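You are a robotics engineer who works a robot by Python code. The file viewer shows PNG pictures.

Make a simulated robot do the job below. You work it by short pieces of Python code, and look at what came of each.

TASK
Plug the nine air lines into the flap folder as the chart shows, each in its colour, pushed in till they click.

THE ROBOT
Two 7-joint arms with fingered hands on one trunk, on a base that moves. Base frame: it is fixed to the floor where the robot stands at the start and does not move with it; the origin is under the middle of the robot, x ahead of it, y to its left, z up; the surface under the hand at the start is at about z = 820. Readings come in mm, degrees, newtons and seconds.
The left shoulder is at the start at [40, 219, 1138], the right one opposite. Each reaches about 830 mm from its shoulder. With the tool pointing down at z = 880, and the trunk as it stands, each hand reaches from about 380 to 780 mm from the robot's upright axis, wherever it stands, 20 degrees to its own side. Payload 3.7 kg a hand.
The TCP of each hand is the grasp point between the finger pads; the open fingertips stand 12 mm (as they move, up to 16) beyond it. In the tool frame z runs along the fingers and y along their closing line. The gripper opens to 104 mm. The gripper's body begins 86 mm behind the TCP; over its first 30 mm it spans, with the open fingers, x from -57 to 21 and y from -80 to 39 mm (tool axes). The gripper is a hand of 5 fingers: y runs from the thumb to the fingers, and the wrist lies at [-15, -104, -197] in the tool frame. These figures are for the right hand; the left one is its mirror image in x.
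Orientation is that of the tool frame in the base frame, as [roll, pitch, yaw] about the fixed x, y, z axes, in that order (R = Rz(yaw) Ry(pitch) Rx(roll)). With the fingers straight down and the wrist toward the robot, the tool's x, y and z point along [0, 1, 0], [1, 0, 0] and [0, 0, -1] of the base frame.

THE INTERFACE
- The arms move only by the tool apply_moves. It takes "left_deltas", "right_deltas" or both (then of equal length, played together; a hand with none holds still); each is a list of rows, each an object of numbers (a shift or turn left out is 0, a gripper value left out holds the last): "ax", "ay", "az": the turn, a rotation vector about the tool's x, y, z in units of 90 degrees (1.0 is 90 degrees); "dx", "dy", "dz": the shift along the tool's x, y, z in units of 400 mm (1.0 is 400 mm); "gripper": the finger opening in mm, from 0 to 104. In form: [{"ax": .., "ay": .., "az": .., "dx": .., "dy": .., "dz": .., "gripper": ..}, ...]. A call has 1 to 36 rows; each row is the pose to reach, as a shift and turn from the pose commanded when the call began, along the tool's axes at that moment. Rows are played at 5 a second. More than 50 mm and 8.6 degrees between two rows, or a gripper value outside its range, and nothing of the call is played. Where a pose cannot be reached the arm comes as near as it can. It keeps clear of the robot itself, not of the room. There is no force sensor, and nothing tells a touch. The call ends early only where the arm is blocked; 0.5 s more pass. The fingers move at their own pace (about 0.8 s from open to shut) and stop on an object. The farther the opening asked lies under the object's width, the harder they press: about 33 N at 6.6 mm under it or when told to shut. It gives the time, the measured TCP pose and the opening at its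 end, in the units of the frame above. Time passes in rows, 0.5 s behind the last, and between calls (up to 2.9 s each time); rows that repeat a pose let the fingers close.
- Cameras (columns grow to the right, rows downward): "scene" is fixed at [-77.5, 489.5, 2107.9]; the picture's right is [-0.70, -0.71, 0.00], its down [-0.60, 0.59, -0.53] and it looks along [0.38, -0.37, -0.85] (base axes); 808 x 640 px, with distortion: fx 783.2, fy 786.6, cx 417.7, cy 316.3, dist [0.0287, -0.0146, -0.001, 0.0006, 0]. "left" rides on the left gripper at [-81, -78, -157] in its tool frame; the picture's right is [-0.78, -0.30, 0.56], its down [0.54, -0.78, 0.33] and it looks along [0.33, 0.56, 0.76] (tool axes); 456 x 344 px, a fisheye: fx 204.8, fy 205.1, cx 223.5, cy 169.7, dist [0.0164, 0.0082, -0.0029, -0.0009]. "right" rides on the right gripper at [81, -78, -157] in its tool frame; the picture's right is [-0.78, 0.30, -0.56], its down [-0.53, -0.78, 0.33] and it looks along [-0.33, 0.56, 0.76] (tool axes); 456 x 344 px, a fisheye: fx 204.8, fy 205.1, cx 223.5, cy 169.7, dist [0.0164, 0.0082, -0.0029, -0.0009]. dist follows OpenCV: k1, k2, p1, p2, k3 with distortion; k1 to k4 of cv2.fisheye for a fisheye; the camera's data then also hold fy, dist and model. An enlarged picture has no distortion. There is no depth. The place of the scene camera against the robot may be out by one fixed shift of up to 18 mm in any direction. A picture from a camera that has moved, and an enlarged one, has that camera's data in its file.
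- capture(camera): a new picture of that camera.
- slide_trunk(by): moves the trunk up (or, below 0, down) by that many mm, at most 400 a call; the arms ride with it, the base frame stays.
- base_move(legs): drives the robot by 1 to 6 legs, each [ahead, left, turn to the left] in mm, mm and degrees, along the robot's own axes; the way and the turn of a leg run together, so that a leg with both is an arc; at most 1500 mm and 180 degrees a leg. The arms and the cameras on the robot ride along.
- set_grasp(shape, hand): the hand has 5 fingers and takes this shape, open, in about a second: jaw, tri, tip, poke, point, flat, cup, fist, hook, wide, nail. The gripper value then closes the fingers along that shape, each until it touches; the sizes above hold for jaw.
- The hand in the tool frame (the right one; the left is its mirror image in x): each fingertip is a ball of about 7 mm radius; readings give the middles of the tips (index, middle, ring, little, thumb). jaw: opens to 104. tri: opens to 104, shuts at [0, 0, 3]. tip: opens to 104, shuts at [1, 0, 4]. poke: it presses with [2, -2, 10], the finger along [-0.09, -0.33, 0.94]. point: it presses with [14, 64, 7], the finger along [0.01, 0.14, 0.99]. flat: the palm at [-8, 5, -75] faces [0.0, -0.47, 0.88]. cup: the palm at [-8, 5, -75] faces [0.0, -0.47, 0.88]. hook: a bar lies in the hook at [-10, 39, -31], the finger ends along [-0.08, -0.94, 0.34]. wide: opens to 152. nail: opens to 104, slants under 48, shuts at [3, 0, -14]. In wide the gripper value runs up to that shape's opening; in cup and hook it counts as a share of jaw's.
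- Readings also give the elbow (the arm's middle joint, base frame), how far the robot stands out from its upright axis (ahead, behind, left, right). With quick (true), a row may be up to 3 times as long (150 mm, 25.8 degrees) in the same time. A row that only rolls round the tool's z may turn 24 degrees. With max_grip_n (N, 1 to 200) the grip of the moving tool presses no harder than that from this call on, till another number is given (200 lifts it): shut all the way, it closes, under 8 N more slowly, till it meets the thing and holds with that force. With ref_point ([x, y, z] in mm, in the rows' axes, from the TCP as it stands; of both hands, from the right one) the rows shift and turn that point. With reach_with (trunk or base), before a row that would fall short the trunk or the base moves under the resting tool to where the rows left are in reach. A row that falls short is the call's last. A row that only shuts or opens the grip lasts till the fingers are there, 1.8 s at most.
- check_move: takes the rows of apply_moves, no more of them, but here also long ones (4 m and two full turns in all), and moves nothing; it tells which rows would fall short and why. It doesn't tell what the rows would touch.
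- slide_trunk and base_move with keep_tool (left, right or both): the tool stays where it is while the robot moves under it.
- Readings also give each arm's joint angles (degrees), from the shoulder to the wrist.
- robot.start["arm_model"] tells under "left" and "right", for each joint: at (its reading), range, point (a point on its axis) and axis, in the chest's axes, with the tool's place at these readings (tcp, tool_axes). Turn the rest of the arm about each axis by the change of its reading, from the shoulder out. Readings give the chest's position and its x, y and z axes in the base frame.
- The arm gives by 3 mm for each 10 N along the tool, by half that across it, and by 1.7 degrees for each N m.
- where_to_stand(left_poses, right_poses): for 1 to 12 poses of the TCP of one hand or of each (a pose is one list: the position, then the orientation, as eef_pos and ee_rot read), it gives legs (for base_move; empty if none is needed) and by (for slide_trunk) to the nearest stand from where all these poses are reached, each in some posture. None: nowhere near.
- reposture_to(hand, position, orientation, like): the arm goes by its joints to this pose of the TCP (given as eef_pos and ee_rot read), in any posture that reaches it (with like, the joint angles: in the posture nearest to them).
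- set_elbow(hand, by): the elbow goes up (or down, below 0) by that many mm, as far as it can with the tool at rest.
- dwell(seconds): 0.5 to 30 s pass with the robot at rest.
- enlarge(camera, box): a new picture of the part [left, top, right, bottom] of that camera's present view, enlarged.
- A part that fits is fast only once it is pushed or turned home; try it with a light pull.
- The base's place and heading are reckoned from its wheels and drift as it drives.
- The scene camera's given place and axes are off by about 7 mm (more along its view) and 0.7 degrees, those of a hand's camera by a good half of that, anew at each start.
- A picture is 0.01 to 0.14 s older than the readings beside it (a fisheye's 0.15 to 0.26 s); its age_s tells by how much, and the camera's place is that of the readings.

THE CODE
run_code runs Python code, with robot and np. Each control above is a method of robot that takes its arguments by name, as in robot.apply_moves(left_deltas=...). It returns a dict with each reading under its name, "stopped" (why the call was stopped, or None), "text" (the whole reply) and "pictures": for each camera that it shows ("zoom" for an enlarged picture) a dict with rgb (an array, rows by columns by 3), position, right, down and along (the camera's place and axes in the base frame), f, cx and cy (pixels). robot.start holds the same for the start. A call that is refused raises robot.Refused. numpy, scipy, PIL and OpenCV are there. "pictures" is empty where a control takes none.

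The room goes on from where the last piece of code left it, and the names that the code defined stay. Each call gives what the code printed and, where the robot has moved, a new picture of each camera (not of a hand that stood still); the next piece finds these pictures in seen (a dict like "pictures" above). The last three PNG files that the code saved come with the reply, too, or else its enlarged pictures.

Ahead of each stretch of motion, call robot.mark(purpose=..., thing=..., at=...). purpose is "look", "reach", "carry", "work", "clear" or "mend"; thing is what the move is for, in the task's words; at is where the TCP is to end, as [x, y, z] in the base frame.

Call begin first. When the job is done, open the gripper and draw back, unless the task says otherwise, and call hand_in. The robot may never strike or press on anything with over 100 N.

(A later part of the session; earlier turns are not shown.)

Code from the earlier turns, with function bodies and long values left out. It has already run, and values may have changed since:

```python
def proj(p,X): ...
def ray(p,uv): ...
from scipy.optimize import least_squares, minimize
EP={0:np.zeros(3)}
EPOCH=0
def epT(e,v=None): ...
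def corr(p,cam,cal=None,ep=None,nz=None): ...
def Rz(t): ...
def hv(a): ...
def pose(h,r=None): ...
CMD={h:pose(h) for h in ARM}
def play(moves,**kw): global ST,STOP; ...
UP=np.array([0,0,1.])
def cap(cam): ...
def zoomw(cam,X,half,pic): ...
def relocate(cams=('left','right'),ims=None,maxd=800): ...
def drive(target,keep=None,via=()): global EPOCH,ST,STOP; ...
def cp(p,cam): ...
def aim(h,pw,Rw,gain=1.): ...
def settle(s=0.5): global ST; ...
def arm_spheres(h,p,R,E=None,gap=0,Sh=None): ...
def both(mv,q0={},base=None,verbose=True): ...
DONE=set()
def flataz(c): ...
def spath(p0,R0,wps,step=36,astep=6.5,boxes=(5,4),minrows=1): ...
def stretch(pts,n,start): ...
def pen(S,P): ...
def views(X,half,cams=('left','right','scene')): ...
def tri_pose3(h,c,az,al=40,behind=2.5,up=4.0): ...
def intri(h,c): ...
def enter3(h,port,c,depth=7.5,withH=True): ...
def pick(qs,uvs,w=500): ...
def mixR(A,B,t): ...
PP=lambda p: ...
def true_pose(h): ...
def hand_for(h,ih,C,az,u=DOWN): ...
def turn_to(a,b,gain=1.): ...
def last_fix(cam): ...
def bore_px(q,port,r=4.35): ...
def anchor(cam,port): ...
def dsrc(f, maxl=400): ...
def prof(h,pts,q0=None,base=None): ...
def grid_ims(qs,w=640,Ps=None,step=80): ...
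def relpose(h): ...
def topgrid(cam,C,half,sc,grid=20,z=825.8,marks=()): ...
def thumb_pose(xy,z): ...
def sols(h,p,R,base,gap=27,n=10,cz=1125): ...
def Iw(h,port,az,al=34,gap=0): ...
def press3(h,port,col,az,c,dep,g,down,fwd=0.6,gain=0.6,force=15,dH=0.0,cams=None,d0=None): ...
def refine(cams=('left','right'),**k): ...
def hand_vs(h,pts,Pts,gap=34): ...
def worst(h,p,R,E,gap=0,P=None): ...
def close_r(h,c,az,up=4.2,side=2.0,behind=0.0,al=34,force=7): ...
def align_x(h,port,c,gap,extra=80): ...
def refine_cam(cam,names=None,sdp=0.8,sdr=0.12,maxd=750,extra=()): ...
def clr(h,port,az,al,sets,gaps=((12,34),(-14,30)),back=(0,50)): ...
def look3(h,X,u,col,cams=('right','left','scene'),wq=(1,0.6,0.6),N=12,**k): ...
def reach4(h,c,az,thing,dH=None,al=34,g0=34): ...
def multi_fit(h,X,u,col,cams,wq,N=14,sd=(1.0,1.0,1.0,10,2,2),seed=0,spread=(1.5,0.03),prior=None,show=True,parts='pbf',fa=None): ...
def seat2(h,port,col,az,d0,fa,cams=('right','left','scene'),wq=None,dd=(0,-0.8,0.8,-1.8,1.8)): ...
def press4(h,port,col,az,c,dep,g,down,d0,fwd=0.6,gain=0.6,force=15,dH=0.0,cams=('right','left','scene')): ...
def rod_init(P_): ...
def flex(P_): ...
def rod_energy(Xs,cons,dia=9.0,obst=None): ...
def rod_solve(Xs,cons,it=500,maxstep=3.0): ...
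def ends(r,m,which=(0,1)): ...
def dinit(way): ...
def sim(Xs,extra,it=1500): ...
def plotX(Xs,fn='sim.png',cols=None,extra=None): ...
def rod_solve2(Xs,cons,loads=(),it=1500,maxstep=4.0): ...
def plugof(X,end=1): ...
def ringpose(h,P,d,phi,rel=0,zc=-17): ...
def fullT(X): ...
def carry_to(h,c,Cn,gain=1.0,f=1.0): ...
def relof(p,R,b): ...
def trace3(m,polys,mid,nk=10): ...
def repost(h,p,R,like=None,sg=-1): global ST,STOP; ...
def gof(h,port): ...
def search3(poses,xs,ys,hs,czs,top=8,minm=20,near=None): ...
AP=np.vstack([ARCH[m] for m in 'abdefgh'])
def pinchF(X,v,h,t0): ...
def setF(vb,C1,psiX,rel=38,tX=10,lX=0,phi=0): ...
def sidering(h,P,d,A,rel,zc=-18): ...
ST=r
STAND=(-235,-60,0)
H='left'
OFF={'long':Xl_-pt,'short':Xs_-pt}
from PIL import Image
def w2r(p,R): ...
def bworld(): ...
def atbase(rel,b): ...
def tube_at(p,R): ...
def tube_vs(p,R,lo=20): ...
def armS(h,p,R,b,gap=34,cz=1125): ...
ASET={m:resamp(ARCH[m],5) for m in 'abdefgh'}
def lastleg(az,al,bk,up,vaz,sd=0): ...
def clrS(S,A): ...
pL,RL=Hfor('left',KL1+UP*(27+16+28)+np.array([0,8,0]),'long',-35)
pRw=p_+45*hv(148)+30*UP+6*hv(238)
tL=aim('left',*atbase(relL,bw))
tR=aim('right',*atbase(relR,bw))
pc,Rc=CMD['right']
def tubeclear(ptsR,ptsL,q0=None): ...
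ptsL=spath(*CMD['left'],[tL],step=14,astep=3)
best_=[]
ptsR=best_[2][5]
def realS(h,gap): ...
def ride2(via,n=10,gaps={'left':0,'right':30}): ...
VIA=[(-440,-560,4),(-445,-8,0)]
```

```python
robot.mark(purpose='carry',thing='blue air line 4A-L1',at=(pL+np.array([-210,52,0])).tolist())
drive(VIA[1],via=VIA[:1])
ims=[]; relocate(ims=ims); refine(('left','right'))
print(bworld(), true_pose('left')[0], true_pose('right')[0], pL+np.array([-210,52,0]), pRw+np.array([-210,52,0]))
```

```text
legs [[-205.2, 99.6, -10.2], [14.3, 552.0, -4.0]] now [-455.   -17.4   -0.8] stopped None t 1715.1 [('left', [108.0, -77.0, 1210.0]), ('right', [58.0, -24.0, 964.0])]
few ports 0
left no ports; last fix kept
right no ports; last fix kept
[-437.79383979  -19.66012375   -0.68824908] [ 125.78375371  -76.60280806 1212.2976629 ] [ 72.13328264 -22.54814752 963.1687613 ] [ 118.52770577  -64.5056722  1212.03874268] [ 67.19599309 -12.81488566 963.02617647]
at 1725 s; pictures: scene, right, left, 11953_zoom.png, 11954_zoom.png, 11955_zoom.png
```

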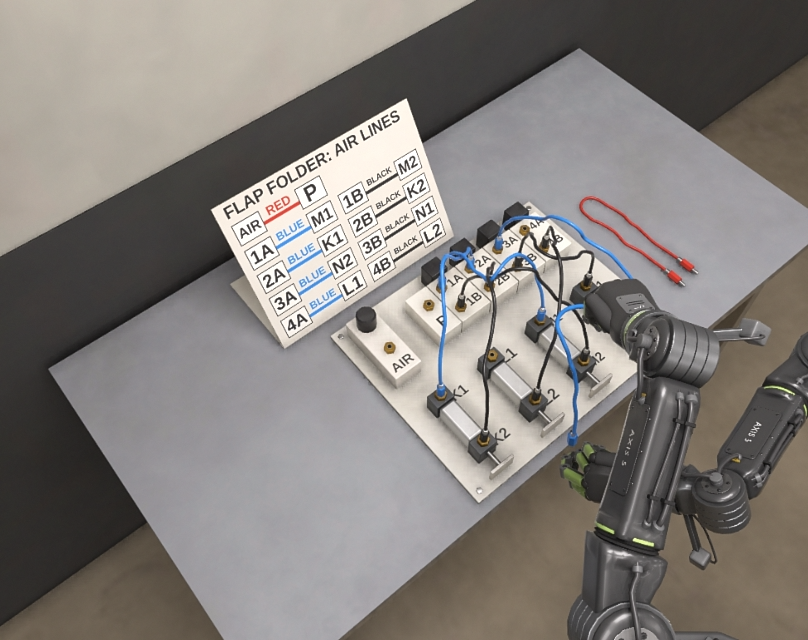

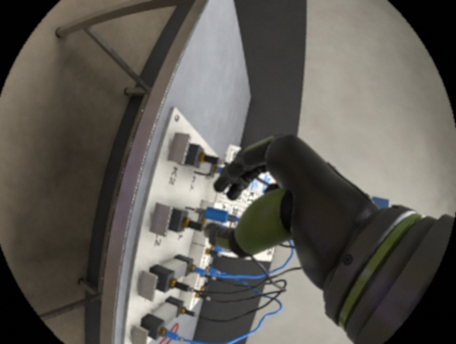

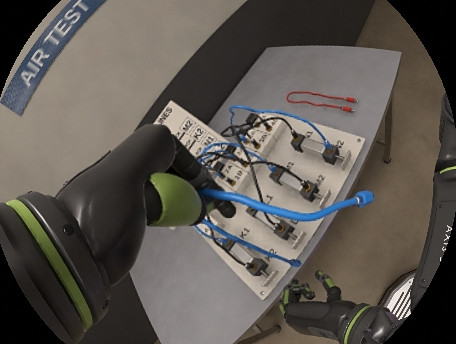

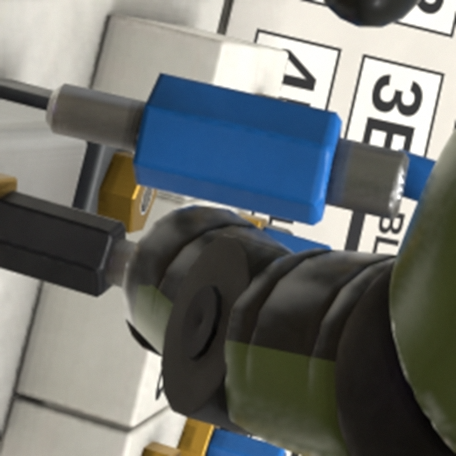

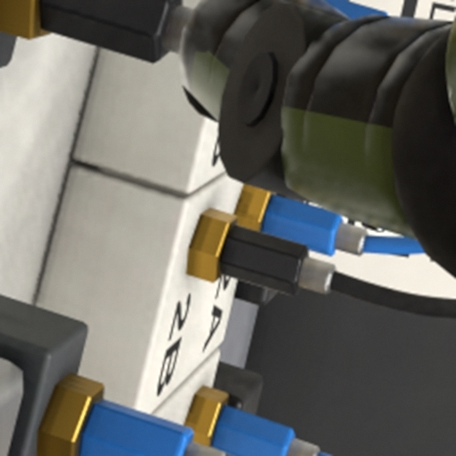

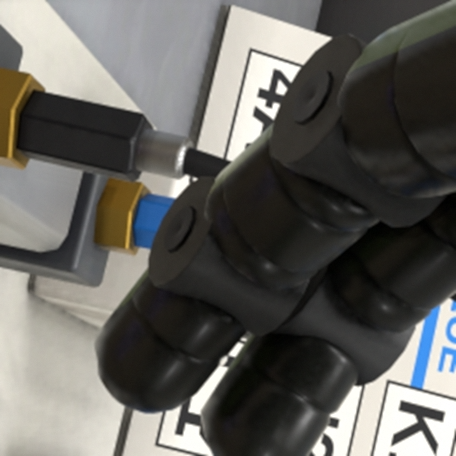

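```python
dsrc(relocate); dsrc(refine_cam); dsrc(refine); dsrc(cp); dsrc(anchor); dsrc(last_fix)
```

```text
relocate (cams=('left', 'right'), ims=None, maxd=800)
  range 2 ()/1 get_iter for_iter ->it;
  l0 ->ob;
  cams get_iter for_iter ->c; ob obs_ports c ('maxd', 'it') to_bool pop_jump_if_fa ims jump_forward None ('maxd', 'ims') ()/3 += ->ob; jump_backward end_for
  len ob ()/1 2 bool(<) pop_jump_if_fa print 'few ports' len ob ()/1 ()/2 ob swap RET
  ob t1 <code> make_function set_function_a ->f;
  least_squares f EP EPOCH [] 'soft_l1' ('loss',) ()/3 ->s; np .abs s .x EP EPOCH [] - ()/1 .max ()/0 ->('d', 's'); .x EP EPOCH store_subscr
  print 'drift' s .x .round 2 ()/1 'n' cams get_iter c swap l0 swap get_iter for_iter ->c; c sum c t1 <code> make_function set_function_a ob get_iter ()/0 ()/1 t2 list_append jump_backward end_for swap ->c; 'rms' round 0.4 np .sqrt np .mean s .fun None -3 binary_slice 2 ** ()/1 3 * ()/1 * 2 ()/2 ()/6
  d 3 bool(<) pop_jump_if_tr jump_backward
  ob RET
  end_for
  ob RET
  swap
  swap ->c; reraise
refine_cam (cam, names=None, sdp=0.8, sdr=0.12, maxd=750, extra=())
  cap cam ()/1 ->pic; cam tuple np .round pic 'position' [] 2 ()/2 ()/1 EPOCH t3 ->key; NZ .pop key None ()/2
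  np .zeros 6 ()/1 ->x0; GOOD .get cam ()/1 ->gk;
  gk pop_jump_if_no gk 0 [] EPOCH bool(==) pop_jump_if_fa np .linalg .norm gk 1 [] pic 'position' [] - ()/1 150 bool(<) pop_jump_if_fa gk 2 [] .copy ()/0 ->x0; x0 3 None copy copy copy binary_slice 0.5 *= swap swap swap store_slice
  x0 .copy ()/0 NZ key store_subscr
  obs_ports cam ('names', 'pic') maxd ()/4 ->ob;
  ob to_bool pop_jump_if_tr print cam 'no ports; last fix kept' ()/2 RETNone
  epT EPOCH ()/1 ->T; np .any x0 ()/1 to_bool pop_jump_if_tr cam 'scene' bool(==) pop_jump_if_fa sdp jump_forward 2.0 ->sp;
  T cam sdr sp x0 t5 <code> make_function set_function_a ->f;
  least_squares f x0 'soft_l1' 2 ob t1 ('loss', 'f_scale', 'args') ()/5 ->s; np .linalg .norm s .fun None -6 binary_slice .reshape -1 3 ()/2 1 ('axis',) ()/2 0.12 * ->e;
  e .max ()/0 0.33 bool(>) pop_jump_if_fa len ob ()/1 3 bool(>) pop_jump_if_fa enumerate ob ()/1 get_iter i o swap l0 swap get_iter for_iter unpack_sequenc ->('i', 'o'); ('i', 'e') .argmax ()/0 bool(!=) pop_jump_if_tr jump_backward o list_append jump_backward end_for ->ob; ->i; ->o; jump_forward
  jump_forward
  jump_backward
  s .x NZ key store_subscr EPOCH pic 'position' [] .copy ()/0 s .x .copy ()/0 t3 GOOD cam store_subscr
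  cam 'scene' bool(!=) pop_jump_if_fa print cam 'fix' s .x .round 2 ()/1 ob get_iter o swap l0 swap get_iter for_iter ->('o', 'o'); 'port' [] list_append jump_backward end_for swap ->o; 'worst' e .max ()/0 .round 2 ()/1 ()/6
  s .x RET
  swap
  swap ->o; ->i; reraise
  swap
  swap ->o; reraise
refine (cams=('left', 'right'), **k)
  cams get_iter for_iter ->cm;
  dict k ()/1 ->kk;
  cm ALLOW contains_op pop_jump_if_fa 'names' kk contains_op pop_jump_if_fa ALLOW cm [] kk 'names' store_subscr
  refine_cam cm t1 m0 kk dict_merge ()/1 jump_backward
  end_for RETNone
cp (p, cam)
  corr ('p', 'cam') None epT EPOCH ()/1 NZ .get cam tuple np .round p 'position' [] 2 ()/2 ()/1 EPOCH t3 ()/1 ()/5 RET
anchor (cam, port)
  cap cam ()/1 ->('pic', 'cam'); tuple np .round pic 'position' [] 2 ()/2 ()/1 EPOCH t3 ->key; NZ .pop key None ()/2 last_fix cam ()/1 NZ key store_subscr
  zoomw cam PP port ()/1 20 pic ()/4 1 [] ->q; bore_px ('q', 'port') ()/2 unpack_sequenc ->('uv', 'sc'); ray ('q', 'uv') ()/2 ->d; PP port ()/1 q 'position' [] - ->('v', 'v'); ('v', 'd') @ d * - ->sh;
  NZ key [] None 3 copy copy copy binary_slice epT EPOCH ()/1 0 [] .T sh @ += swap swap swap store_slice print cam 'anchored on' port 'shift' sh .round 2 ()/1 'score %.2f' sc % ()/6 RETNone
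last_fix (cam)
  NZ get_iter k swap l0 swap get_iter for_iter ->('k', 'k'); 0 [] cam bool(==) pop_jump_if_tr jump_backward k 2 [] EPOCH bool(==) pop_jump_if_tr jump_backward NZ k [] pop_jump_if_no jump_backward np .any NZ k [] ()/1 to_bool pop_jump_if_tr jump_backward k list_append jump_backward end_for ->ks; ->k; NZ ks -1 [] [] .copy ()/0 RET
  swap
  swap ->k; reraise
at 1725 s; pictures: none, as the robot has not moved
```

```python
dsrc(zoomw); dsrc(corr); dsrc(epT); dsrc(ray); dsrc(cap)
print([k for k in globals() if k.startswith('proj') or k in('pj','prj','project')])
```

```text
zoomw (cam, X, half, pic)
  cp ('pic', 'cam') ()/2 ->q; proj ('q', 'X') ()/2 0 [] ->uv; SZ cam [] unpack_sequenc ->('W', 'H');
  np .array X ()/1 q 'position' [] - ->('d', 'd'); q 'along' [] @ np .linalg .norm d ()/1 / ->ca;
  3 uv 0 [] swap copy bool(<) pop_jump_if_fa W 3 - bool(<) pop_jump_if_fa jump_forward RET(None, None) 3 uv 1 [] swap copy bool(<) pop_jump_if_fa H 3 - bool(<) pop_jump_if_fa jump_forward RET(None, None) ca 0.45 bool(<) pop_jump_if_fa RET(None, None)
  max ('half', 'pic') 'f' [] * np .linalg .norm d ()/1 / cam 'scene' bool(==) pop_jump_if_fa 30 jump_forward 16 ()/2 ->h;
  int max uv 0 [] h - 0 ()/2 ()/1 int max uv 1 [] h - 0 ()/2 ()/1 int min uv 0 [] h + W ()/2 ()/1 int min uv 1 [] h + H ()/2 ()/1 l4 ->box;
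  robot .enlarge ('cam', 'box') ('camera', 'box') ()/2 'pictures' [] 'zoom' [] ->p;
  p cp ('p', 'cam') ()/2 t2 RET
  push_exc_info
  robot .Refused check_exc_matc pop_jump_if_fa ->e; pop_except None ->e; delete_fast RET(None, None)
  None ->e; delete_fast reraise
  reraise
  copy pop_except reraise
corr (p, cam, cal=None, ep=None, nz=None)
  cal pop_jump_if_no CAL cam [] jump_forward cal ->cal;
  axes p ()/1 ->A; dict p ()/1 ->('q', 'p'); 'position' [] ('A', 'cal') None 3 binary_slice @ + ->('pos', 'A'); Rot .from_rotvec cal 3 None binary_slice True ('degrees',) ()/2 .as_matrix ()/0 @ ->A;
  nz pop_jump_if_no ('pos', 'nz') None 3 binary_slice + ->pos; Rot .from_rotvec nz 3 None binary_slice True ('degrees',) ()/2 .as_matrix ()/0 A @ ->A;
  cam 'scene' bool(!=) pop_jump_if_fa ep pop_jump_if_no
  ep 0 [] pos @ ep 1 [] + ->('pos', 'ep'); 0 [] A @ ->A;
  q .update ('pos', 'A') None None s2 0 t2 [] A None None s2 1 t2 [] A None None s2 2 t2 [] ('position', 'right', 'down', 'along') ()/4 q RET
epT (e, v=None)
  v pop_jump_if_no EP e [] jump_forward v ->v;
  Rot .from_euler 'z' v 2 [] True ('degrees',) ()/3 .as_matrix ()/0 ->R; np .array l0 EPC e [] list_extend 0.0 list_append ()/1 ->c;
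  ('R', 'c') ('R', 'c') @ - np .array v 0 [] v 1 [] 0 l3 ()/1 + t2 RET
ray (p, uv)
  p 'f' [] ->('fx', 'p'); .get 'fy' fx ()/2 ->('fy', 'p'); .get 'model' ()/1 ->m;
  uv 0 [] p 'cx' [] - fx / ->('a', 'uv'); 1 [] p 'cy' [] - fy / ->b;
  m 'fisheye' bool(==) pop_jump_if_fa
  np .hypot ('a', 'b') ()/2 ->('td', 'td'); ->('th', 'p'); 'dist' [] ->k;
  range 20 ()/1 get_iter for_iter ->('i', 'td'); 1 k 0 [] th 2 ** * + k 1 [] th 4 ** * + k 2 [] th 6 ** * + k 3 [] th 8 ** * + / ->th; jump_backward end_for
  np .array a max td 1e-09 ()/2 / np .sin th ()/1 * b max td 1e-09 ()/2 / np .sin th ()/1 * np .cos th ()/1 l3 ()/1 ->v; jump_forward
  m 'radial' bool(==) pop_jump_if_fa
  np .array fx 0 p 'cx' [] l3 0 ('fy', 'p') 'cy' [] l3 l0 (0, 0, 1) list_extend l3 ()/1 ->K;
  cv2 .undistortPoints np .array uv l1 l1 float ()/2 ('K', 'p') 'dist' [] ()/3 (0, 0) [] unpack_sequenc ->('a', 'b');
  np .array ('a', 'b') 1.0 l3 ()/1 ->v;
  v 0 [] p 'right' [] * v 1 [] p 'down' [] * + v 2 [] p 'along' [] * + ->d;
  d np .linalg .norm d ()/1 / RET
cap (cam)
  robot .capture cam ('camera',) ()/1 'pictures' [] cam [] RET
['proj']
at 1725 s; pictures: none, as the robot has not moved
```

```python
from PIL import ImageDraw
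def plugtiles(items,half=26,w=320,cols=6):
    global PT
    PT=[]; pics={}
    for cam,port in items:
        if cam not in pics: pics[cam]=cap(cam)
        X=PP(port)+UP*(12.7 if port in DONE else 0)
        p,q=zoomw(cam,X,half,pics[cam])
        if q is not None: PT.append((cam,port,p,q,X))
    n=len(PT); W=Image.new('RGB',(w*min(n,cols),w*((n+cols-1)//cols)))
    for i,(cam,port,p,q,X) in enumerate(PT):
        h_,w_=q['rgb'].shape[:2]; s=w/max(h_,w_)
        im=Image.fromarray(np.clip(q['rgb']*1.3,0,255).astype(np.uint8)).resize((int(w_*s),int(h_*s)),Image.LANCZOS); d=ImageDraw.Draw(im)
        uv=proj(q,X)[0]*s; d.line([uv[0]-6,uv[1],uv[0]+6,uv[1]],fill='red'); d.line([uv[0],uv[1]-6,uv[0],uv[1]+6],fill='red')
        for dz in (0,25.4,34):
            a=np.linspace(0,2*np.pi,25); r=7.3 if dz<30 else 4.3
            U=proj(q,PP(port)+np.c_[r*np.cos(a),r*np.sin(a),a*0+dz])*s; d.line([tuple(u) for u in U],fill='yellow')
        d.text((3,3),'%d %s %s (%d,%d)'%(i,cam,port,uv[0]+w*(i%cols),uv[1]+w*(i//cols)),fill='red')
        W.paste(im,(w*(i%cols),w*(i//cols)))
    W.save('t.png')
def plugfix(picks,w=320,cols=6,sdh=1.0):
    ob=[]
    for i,uv in picks.items():
        cam,port,p,q,X=PT[i]; s=w/max(q['rgb'].shape[:2]); ob.append((cam,p,X,(np.array(uv,float)-[w*(i%cols),w*(i//cols)])/s))
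    v0=EP[EPOCH].copy()
    def f(v):
        o=[]
        for cam,p,X,uv in ob:
            q=corr(p,cam,None,epT(EPOCH,v),None); d=ray(q,uv); e=X-q['position']; o+=list(e-(e@d)*d)
        return np.r_[o,(v[2]-v0[2])/sdh]
    s=least_squares(f,v0,loss='soft_l1'); EP[EPOCH]=s.x; print('drift',v0.round(2),'->',s.x.round(2),np.linalg.norm(s.fun[:-1].reshape(-1,3),axis=1).round(1))
plugtiles([('left',p) for p in ('K1','K2','L2','M2','N2','N1','4B','4A')]+[('right',p) for p in ('K2','L2','M2','N2')])
```

```text
at 1727 s; pictures: t.png
```

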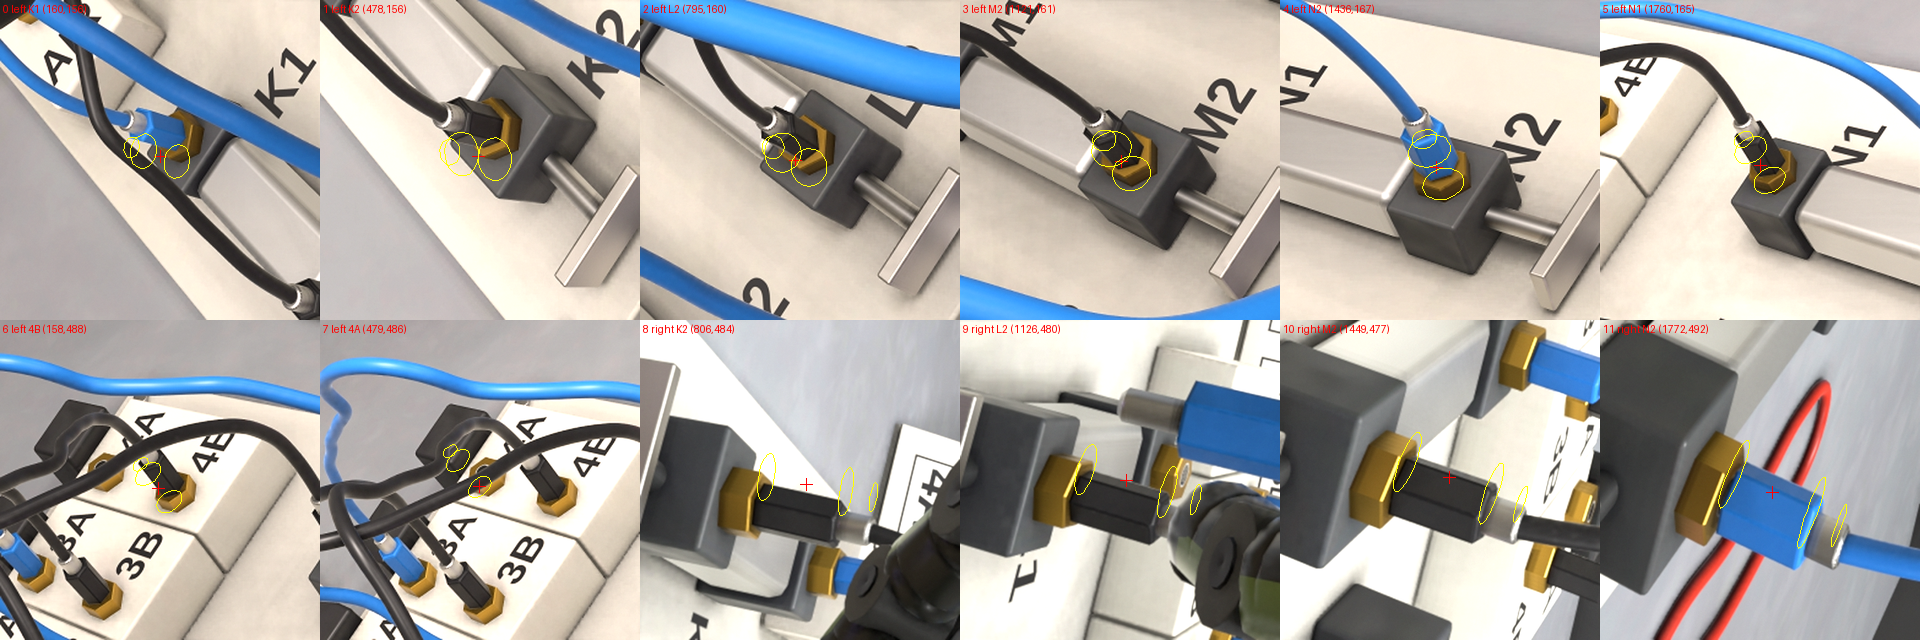

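```python
plugfix({0:(163,130),1:(478,123),2:(794,138),3:(1121,146),4:(1434,153),5:(1765,151),6:(165,479),8:(798,512),9:(1117,508),10:(1446,497),11:(1770,515)})
plugtiles([('left',p) for p in ('K1','K2','L2','M2','N2','N1','4B','4A')]+[('right',p) for p in ('K2','L2','M2','N2')])
print(bworld(), true_pose('left')[0], true_pose('right')[0])
ride2([STAND])
```

```text
drift [17.21 -2.26  0.11] -> [12.09 -1.67  0.71] [1.1 2.  0.6 1.5 1.8 0.5 3.2 2.4 2.9 0.8 0.6]
[-442.91007813  -19.07249885   -0.0901181 ] [ 121.23124037  -70.12880066 1212.2976629 ] [ 67.01940715 -16.63715168 963.1687613 ]
(-235, -60, 0) {'left': [196, 176, 157, 139, 121, 105, 91, 81, 76, 74], 'right': [139, 118, 97, 76, 56, 36, 17, 7, -1, 4], 'tube': [112, 90, 69, 49, 34, 31, 36, 18, 2, 14]}
at 1727 s; pictures: t.png
```

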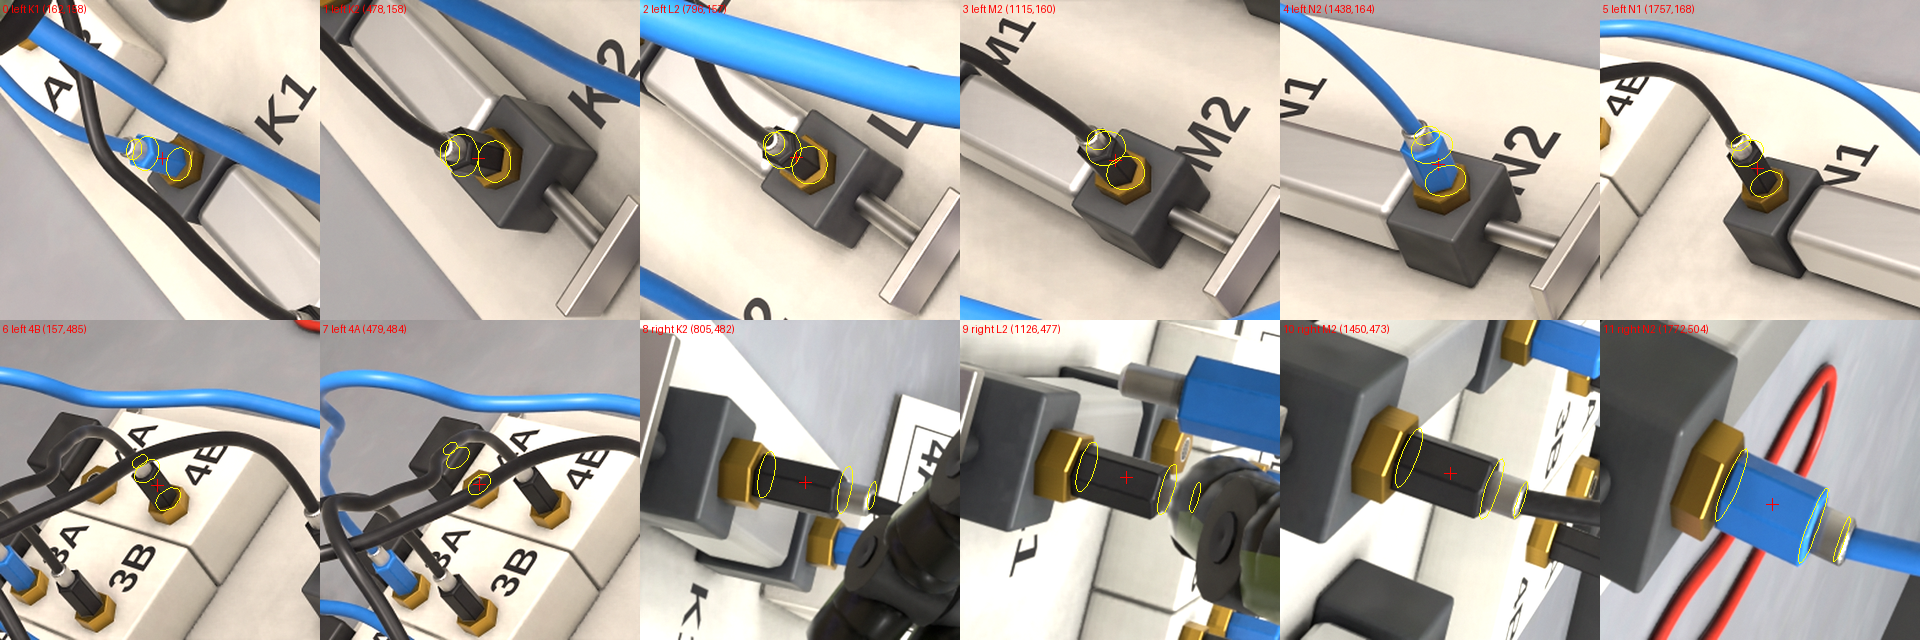

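```python
ride2([(-340,-34,0),STAND],n=6)
robot.mark(purpose='carry',thing='blue air line 4A-L1',at=pL.tolist())
drive(STAND,via=[(-340,-34,0)])
plugtiles([('left',p) for p in ('K1','K2','L2','M2','N2','N1','4B','L1')]+[('right',p) for p in ('L1','M1','N1','1B')])
```

```text
(-340, -34, 0) {'left': [196, 179, 162, 146, 130, 115], 'right': [139, 120, 101, 83, 63, 45], 'tube': [112, 93, 74, 57, 43, 36]}
(-235, -60, 0) {'left': [115, 100, 88, 80, 75, 74], 'right': [45, 28, 16, 2, -1, 4], 'tube': [36, 38, 29, 14, 1, 14]}
legs [[102.9, -14.8, 0.1], [105.0, -26.0, 0.0]] now [-248.1  -54.     0. ] stopped None t 1738.3 [('left', [318.0, -118.0, 1209.0]), ('right', [266.0, -63.0, 964.0])]
at 1740 s; pictures: scene, right, left, t.png
```

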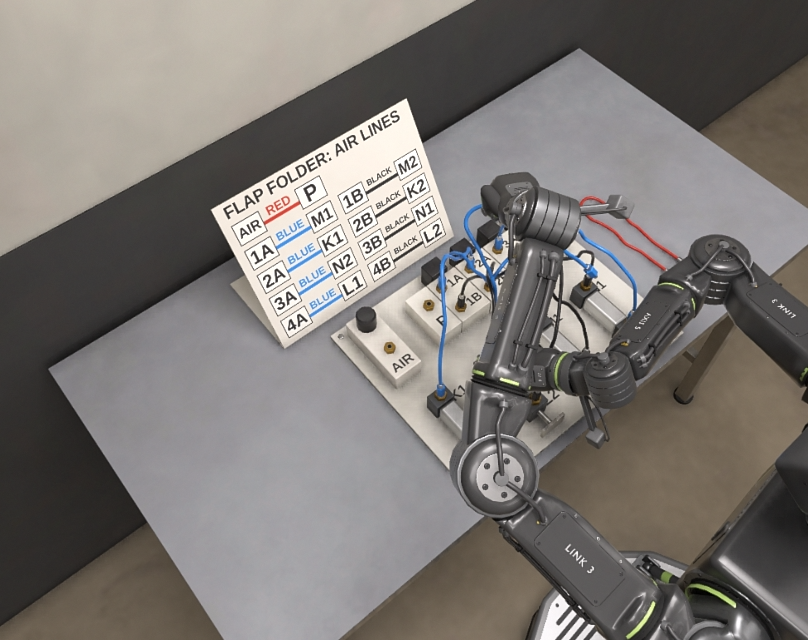

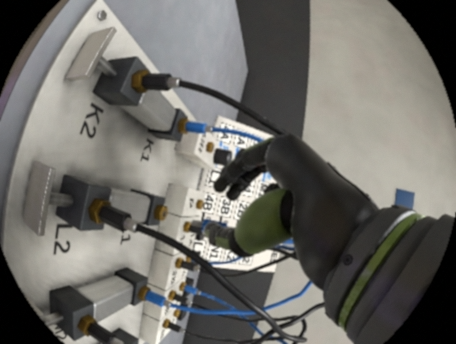

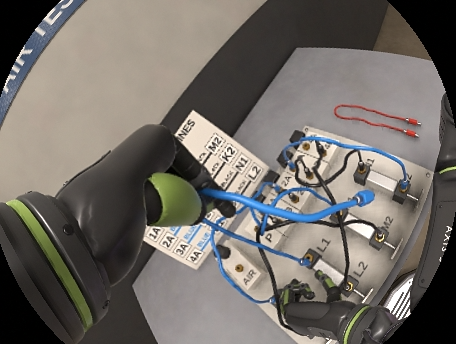

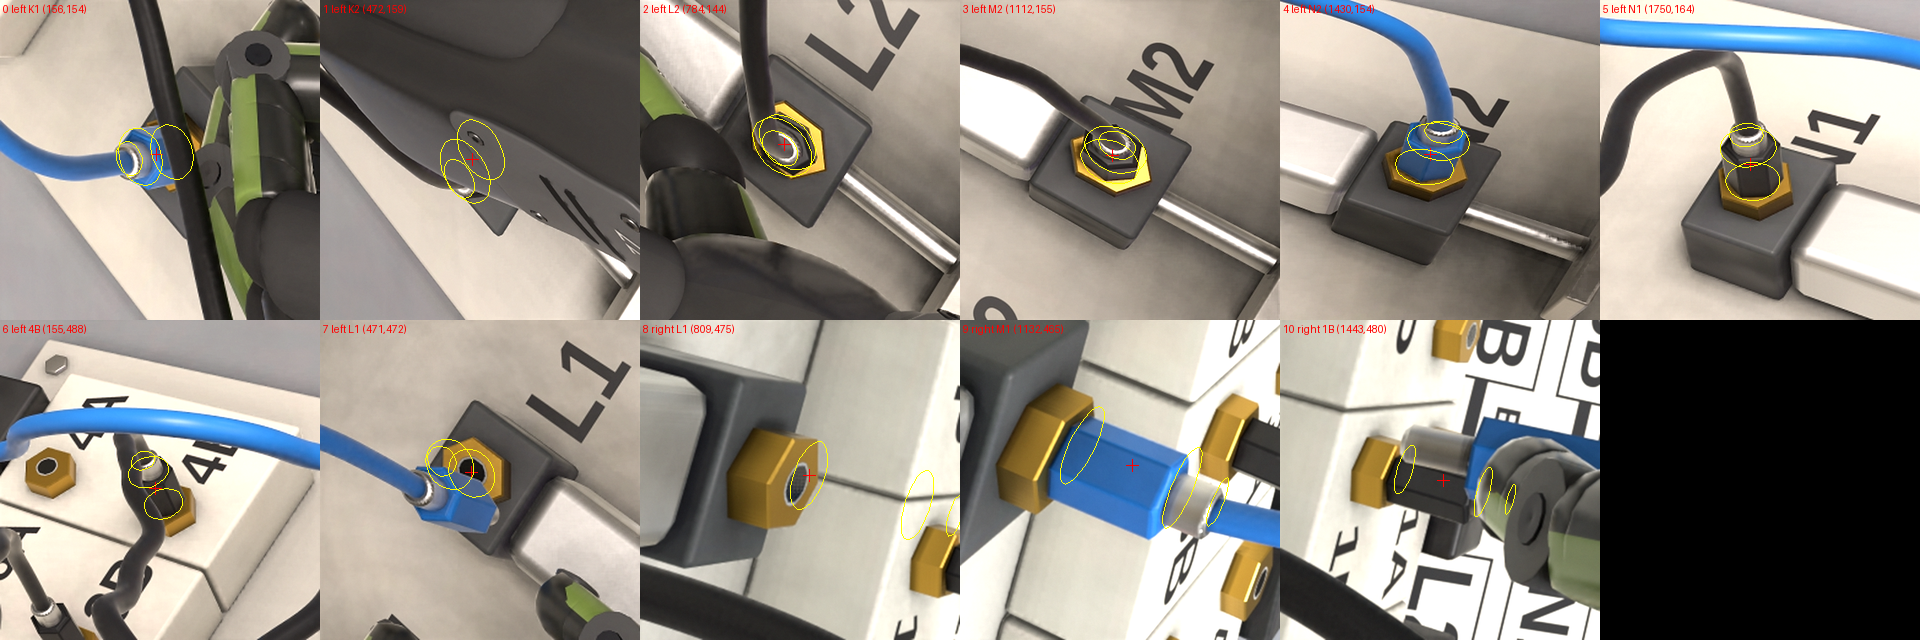

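```python
ims=[]; relocate(ims=ims); refine(('left','right'))
print(bworld(), true_pose('left')[0], true_pose('right')[0])
pt=true_pose('left')[0]; Xg=tube_at(*true_pose('left'))[-2]; print(Xg)
QS=views(Xg,45,cams=('left','right'))
Image.fromarray(grid_ims(QS)).save('t.png')
```

```text
drift [12.96  2.74  0.65] n [('left', 7), ('right', 7)] rms 1.74
left fix [-0.17  0.08 -0.92 -0.1   0.01  0.06] ['AIR', '4A', 'M2', 'L1', 'N2', '2B'] worst 0.18
right fix [ 1.57  0.68  2.08 -0.09  0.12  0.09] ['L1', 'L2', 'K2', 'K1', '1B', '2B', '4A'] worst 0.18
[-235.14340566  -51.26427665    0.65350987] [ 329.24475521 -107.06612209 1211.53427633] [278.06843988 -53.40457418 964.52278737]
[320.57674685 -68.76172362 957.27008216]
at 1740 s; pictures: t.png
```

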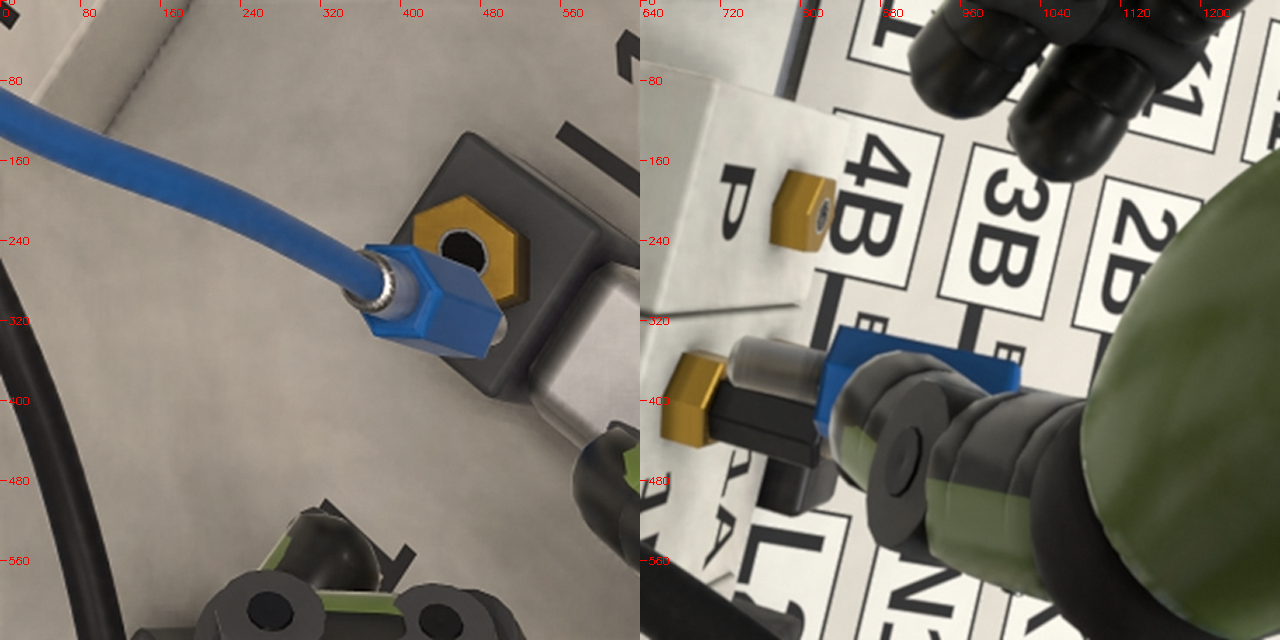

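```python
X0=pick(QS,[(438,306),(918,390)],w=640)
AZ=144
c=look3('right',X0,np.array([-0.05,0,-1.]),'blue',cams=('right','left'),wq=(1,0.8),N=14,spread=(1.5,0.06))
print(c[0],c[1],flataz(c))
```

```text
picked [302.7 -79.6 956.2] [0.9 0.9]
right fix [ 1.26  0.47  2.02 -0.02  0.1   0.11] ['L1', 'L2', 'K2', 'M2', 'K1', 'M1', '1B'] worst 0.19
left fix [-0.23  0.13 -0.97 -0.11  0.    0.06] ['AIR', '4A', 'M2', 'L1', 'N2', '2B'] worst 0.16
1.159 [304.5 -80.2 956.5] [-0.108 -0.031 -0.994] 4
1.159 [304.5 -80.2 956.5] [-0.108 -0.031 -0.994] 4
1.159 [304.5 -80.2 956.5] [-0.109 -0.031 -0.994] 3
1.159 [304.5 -80.2 956.5] [-0.108 -0.031 -0.994] 3
axis ahead of the grip 33.5, sideways -8.3, grip above centre 3.8, alpha 35.8 beta -4.8 | tips (up,fwd,side) [[-1.5, -39.1, 30.9], [12.7, -28.4, 30.0], [1.5, -35.4, -14.3]]
L1 tip: forward -18.73 sideways -7.89 height 45.57 | lean forward -4.0 sideways -5.1
[304.50014692 -80.24709202 956.51240796] [-0.10789518 -0.03082878 -0.99368416] 3.5602290461344737
at 1740 s; pictures: t.png
```

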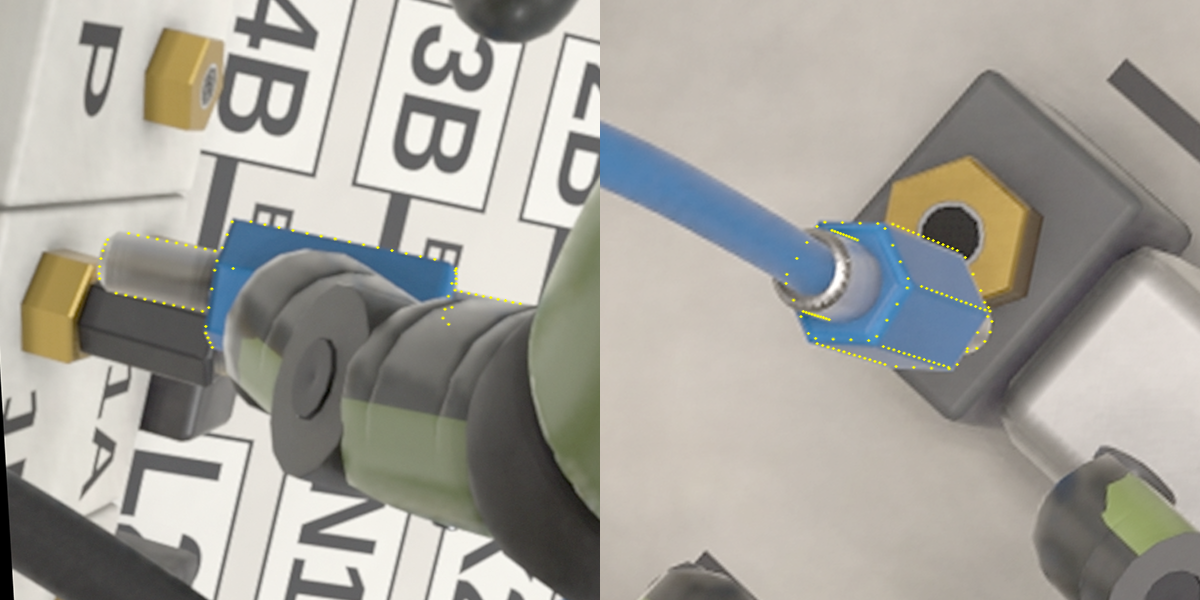

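```python
for az in (138,143,148,153):
    for al in (36,40,44):
        print(az,al,clr('right','L1',az,al,{k:ASET[k] for k in 'bd'},gaps=((45,30),(3,14),(-14,14)),back=(0,)),clr('right','L1',az,al,{k:ASET[k] for k in 'bd'},gaps=((-14,14),),back=(0,)))
dsrc(close_r); dsrc(align_x); dsrc(enter3); dsrc(carry_to); dsrc(hand_for); dsrc(intri)
```

```text
138 36 {'b': (134, -6), 'd': (6, 5)} {'b': (135, 33), 'd': (6, 5)}
138 40 {'b': (134, -7), 'd': (10, 4)} {'b': (135, 32), 'd': (10, 4)}
138 44 {'b': (134, -9), 'd': (15, 0)} {'b': (135, 31), 'd': (15, 0)}
143 36 {'b': (133, -6), 'd': (3, -1)} {'b': (134, 35), 'd': (3, -1)}
143 40 {'b': (133, -5), 'd': (8, -4)} {'b': (134, 34), 'd': (8, -4)}
143 44 {'b': (132, -5), 'd': (13, -7)} {'b': (134, 33), 'd': (13, -7)}
148 36 {'b': (131, -5), 'd': (1, -10)} {'b': (133, 38), 'd': (1, -10)}
148 40 {'b': (131, -5), 'd': (6, -11)} {'b': (133, 37), 'd': (6, -11)}
148 44 {'b': (131, -5), 'd': (12, -14)} {'b': (133, 35), 'd': (12, -14)}
153 36 {'b': (130, -2), 'd': (1, -18)} {'b': (131, 42), 'd': (1, -18)}
153 40 {'b': (130, -4), 'd': (7, -17)} {'b': (131, 40), 'd': (7, -17)}
153 44 {'b': (130, -4), 'd': (13, -21)} {'b': (131, 38), 'd': (13, -21)}
close_r (h, c, az, up=4.2, side=2.0, behind=0.0, al=34, force=7)
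  true_pose h ()/1 unpack_sequenc ->('pt', 'Rt'); c 0 [] Rt None None s2 1 t2 [] side * + t1 tuple c 1 None binary_slice ()/1 + ->cc; close3 ('h', 'cc') ('az', 'al') ('behind', 'up') force ('al', 'behind', 'up', 'force') ()/7 RETNone
align_x (h, port, c, gap, extra=80)
  align3 ('h', 'port') ('c', 'gap') ()/4 unpack_sequenc ->('mv', 'cn'); OTHER h [] ->Hh; epT EPOCH ()/1 unpack_sequenc ->('Re', '_'); len ('mv', 'Hh') [] 0 [] ()/1 ->('n', 'Re'); .T np .r_ c 1 [] None 2 binary_slice 0 t2 [] @ extra * ->e;
  enumerate ('mv', 'Hh') [] 0 [] ()/1 get_iter i p R swap l0 swap get_iter for_iter unpack_sequenc ->i; unpack_sequenc ->('p', 'R'); ('p', 'e') i 1 + * n / + R t2 list_append jump_backward end_for swap ->R; ->p; ->i; None t2 ('mv', 'Hh') store_subscr
  robot .mark 'carry' 'plug into ' port + ('mv', 'h') [] 0 [] -1 [] 0 [] get_iter x swap l0 swap get_iter for_iter ->x; float x ()/1 list_append jump_backward end_for swap ->x; ('purpose', 'thing', 'at') ()/3 play mv ()/1 settle 0.5 ()/1 cn RET
  swap
  swap ->R; ->p; ->i; reraise
  swap
  swap ->x; reraise
enter3 (h, port, c, depth=7.5, withH=True)
  c 0 [] 27 c 1 [] * + portpos port BOARD ()/2 - ->e; np .r_ e None 2 binary_slice 0 t2 [] neg ->lat; 31 np .r_ c 1 [] None 2 binary_slice 0 t2 [] * ->up;
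  ('lat', 'lat') UP max e 2 [] 1.0 - 0 ()/2 * - l2 (1.5, 0) (4.5, 0.4) depth 1 t2 t3 get_iter z f swap l0 swap get_iter for_iter unpack_sequenc ->('z', 'f'); ('lat', 'up') f * + UP e 2 [] z + * - list_append jump_backward end_for swap ->f; ->z; + ->ds;
  robot .mark 'work' 'plug into ' port + CMD h [] 0 [] ds -1 [] + .tolist ()/0 ('purpose', 'thing', 'at') ()/3
  shift_both ('h', 'ds') None withH ()/4 RET
  swap
  swap ->f; ->z; reraise
carry_to (h, c, Cn, gain=1.0, f=1.0)
  true_pose h ()/1 unpack_sequenc ->('pt', 'Rt'); turn_to c 1 [] DOWN ('gain', 'f') * ()/3 ->Q;
  aim ('h', 'Cn') ('Q', 'pt') c 0 [] - @ + ('Q', 'Rt') @ ()/3 RET
hand_for (h, ih, C, az, u=array([ 0.,  0., -1.]))
  <code> make_function ->fr;
  fr np .array u float ()/2 hv az ()/1 neg ()/2 fr ih 1 [] np .array l0 (0, 0, 1.0) list_extend ()/1 ()/2 .T @ ->R; np .array C float ()/2 ('R', 'ih') 0 [] @ - R t2 RET
intri (h, c)
  true_pose h ()/1 unpack_sequenc ->('pt', 'Rt'); h 'right' bool(==) pop_jump_if_fa 1 jump_forward -1 ->('sx', 'Rt'); .T c 0 [] pt - @ ->('Cl', 'Rt'); .T c 1 [] @ ->ul;
  Cl TRIM h [] - ->d; np .cross ul l0 (0, 1, 0) list_extend ()/2 sx * ->('n', 'n'); np .linalg .norm n ()/1 /= ->n; np .cross ('n', 'ul') ()/2 sx * ->s; np .array ST h '_fingertips' + [] ()/1 l0 (0, 1, 4) list_extend [] Cl - ->F;
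  print 'axis ahead of the grip %.1f, sideways %.1f, grip above centre %.1f, alpha %.1f beta %.1f' ('d', 'n') @ d 1 [] ('d', 'ul') @ ul 1 [] * - ('d', 'ul') @ np .degrees np .arctan2 ul 2 [] ('sx', 'ul') 0 [] * ()/2 ()/1 np .degrees np .arcsin ul 1 [] ()/1 ()/1 t5 % '| tips (up,fwd,side)' np .c_ F neg ul @ ('F', 'n') @ ('F', 's') @ t3 [] .round 1 ()/1 .tolist ()/0 ()/3
  ('Cl', 'ul') t2 RET
at 1740 s; pictures: none, as the robot has not moved
```

```python
AZ=141
ptL,RtL=true_pose('left'); Q_=Rz(np.radians(-12.5)); dH=np.array([8,-4,-26.])
pn=c[0]+Q_@(ptL-c[0])+dH; tL=aim('left',pn,Q_@RtL)
cn=(c[0]+dH+np.array([2,0,0]),Q_@c[1])
pw_,Rw_=tri_pose3('right',cn,AZ,38,0.0,3.9); tR=aim('right',pw_+24*hv(AZ)+6*UP,Rw_)
ptsL=spath(*CMD['left'],[tL],step=9,astep=2.5,boxes=(3,3)); ptsR=stretch(spath(*CMD['right'],[tR],step=9,astep=2.5,boxes=(3,3)),len(ptsL),CMD['right'])
both({'left':ptsL,'right':ptsR}); print(tubeclear(ptsR,ptsL)[0], tube_vs(pn,Q_@RtL))
S=arm_spheres('right',pw_+24*hv(AZ)+6*UP,Rw_,None,32); print({k:np.round(clrS(S,ASET[k])) for k in 'bd'})
robot.mark(purpose='reach',thing='blue plug for L1',at=tR[0].tolist())
play({'left':(ptsL,None),'right':(ptsR,34)}); settle(1.0)
c=look3('right',cn[0],cn[1],'blue',cams=('right','left'),wq=(1,0.8),N=14,spread=(3,0.06))
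```

```text
left 10 rows; min margin 30 end 32 jump 3 q [109, 9, -73, 62, 91, -71, 10] elbow [  89.  196. 1233.]
right 10 rows; min margin 25 end 25 jump 2 q [78, 19, -83, 109, 27, -90, 17] elbow [  93. -353. 1064.]
  arms gap 133 at row 9 spheres [5, 21] end 133
[37, 37, 36, 34, 32, 30, 28, 27, 27, 27] {'b': (19, [361, -85, 1083]), 'e': (8, [360, -85, 1079]), 'f': (24, [360, -85, 1079])}
{'b': array([163.,  -2.]), 'd': array([31., 12.])}
t 1742.1 stopped None
left [ 318.8 -125.6 1186. ] err [-0.5  0.6  2.9] [-0.1 -0.1 -0. ] gap 0.0 tips [-4.6, -12.3, -3.1] [6.9, 10.1, -2.7] q [108, 10, -69, 65, 87, -74, 12] elbow [95.8, 198.7, 1226.6] cz 1123.0
right [281.8 -75.2 942. ] err [ 0.1  0.8 -0.2] [0.1 0.3 0.1] gap 33.7 tips [8.3, 24.0, 3.9] [-0.2, -25.3, 3.1] q [80, 17, -84, 109, 28, -90, 19] elbow [96.6, -352.0, 1071.4] cz 1123.0
right fix [ 1.16 -0.2   0.8  -0.13  0.01  0.03] ['L1', 'L2', 'K2', 'M2', 'K1', 'M1', '3B'] worst 0.13
left fix [-0.91 -0.5  -0.09 -0.01  0.07  0.14] ['AIR', '4A', 'L2', 'L1', 'N2', '1B', 'N1'] worst 0.13
1.041 [315.2 -85.8 932.6] [-0.104 -0.005 -0.995] 55
1.041 [315.2 -85.8 932.6] [-0.104 -0.005 -0.995] 55
1.041 [315.2 -85.8 932.6] [-0.105 -0.005 -0.994] 55
1.041 [315.2 -85.8 932.6] [-0.105 -0.005 -0.994] 55
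axis ahead of the grip 26.0, sideways -0.3, grip above centre 6.5, alpha 38.5 beta 0.5 | tips (up,fwd,side) [[-0.4, -31.7, 24.6], [13.1, -21.3, 24.6], [7.2, -27.1, -24.7]]
L1 tip: forward -6.86 sideways -5.80 height 21.63 | lean forward -4.5 sideways -4.0
at 1743 s; pictures: scene, right, left, t.png
```

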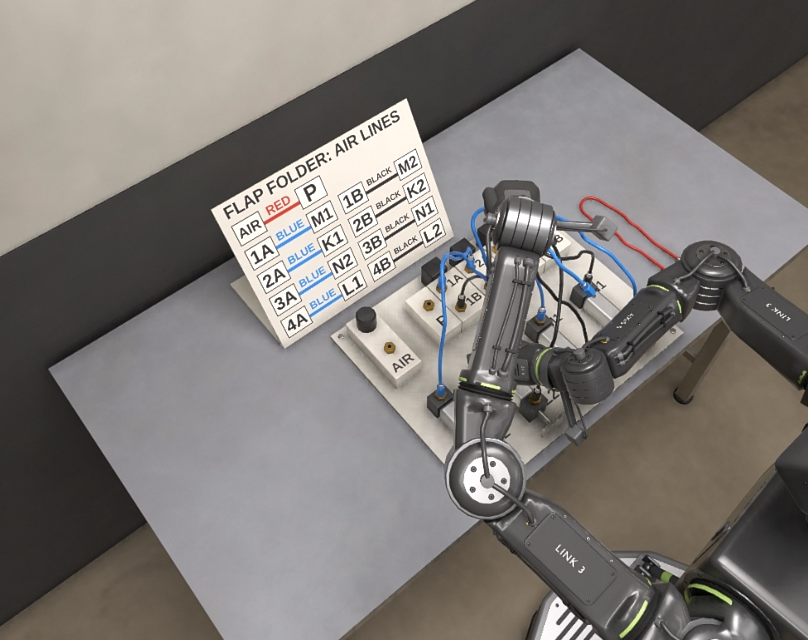

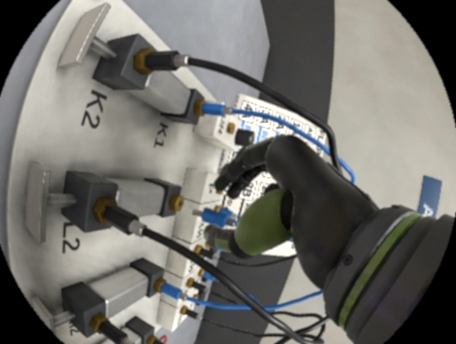

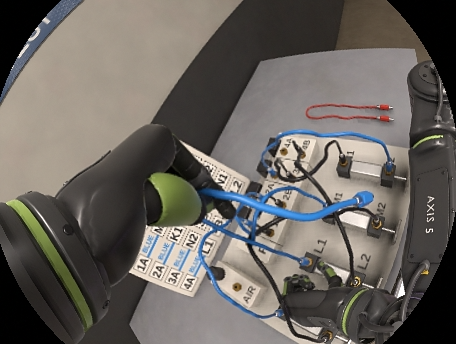

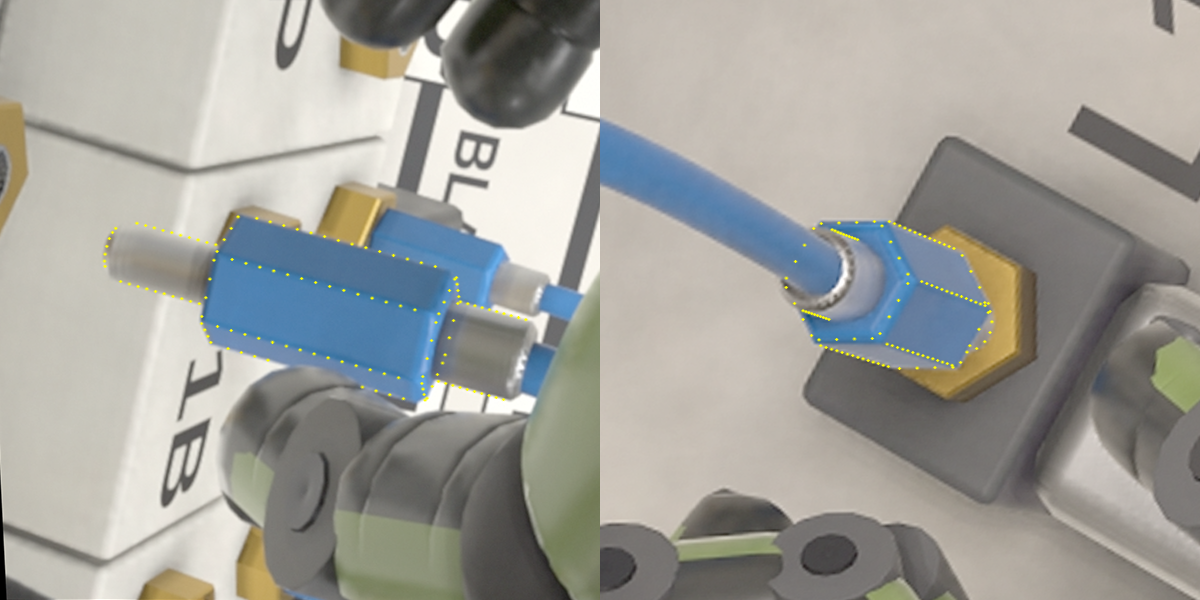

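```python
AZ=143; AL=40
cn=reach4('right',c,AZ,'blue plug for L1',al=AL,g0=34)
c=look3('right',c[0],c[1],'blue',cams=('right','left'),wq=(1,0.8),N=10,fa=55)
```

```text
t 1744.5 stopped None
right [301.4 -93.7 937.4] err [ 0.3 -0.6 -0.4] [-0.2  0.  -0.2] gap 27.1 tips [8.3, 18.9, 3.2] [0.1, -15.8, 1.8] q [79, 22, -83, 108, 29, -84, 16] elbow [90.5, -374.5, 1065.7] cz 1123.0
right fix [ 2.39 -0.85  1.96 -0.06  0.07  0.01] ['L1', 'L2', 'K2', 'K1', 'M1', '3B', '4B'] worst 0.14
left fix [-0.67 -0.53  0.03 -0.    0.1   0.15] ['AIR', '4A', 'M2', 'L1', 'K2', 'N2', '1B'] worst 0.12
1.028 [314.7 -85.8 932.7] [-0.111  0.    -0.994] 55
1.028 [314.8 -85.8 932.7] [-0.112 -0.    -0.994] 55
1.028 [314.7 -85.8 932.7] [-0.111  0.    -0.994] 55
1.028 [314.8 -85.8 932.7] [-0.112 -0.    -0.994] 55
axis ahead of the grip -0.7, sideways 0.5, grip above centre 3.6, alpha 39.2 beta 0.1 | tips (up,fwd,side) [[-3.9, -4.9, 20.9], [10.9, 6.5, 20.9], [4.0, -0.4, -22.0]]
L1 tip: forward -7.63 sideways -5.87 height 21.75 | lean forward -5.1 sideways -3.8
at 1745 s; pictures: scene, right, t.png
```

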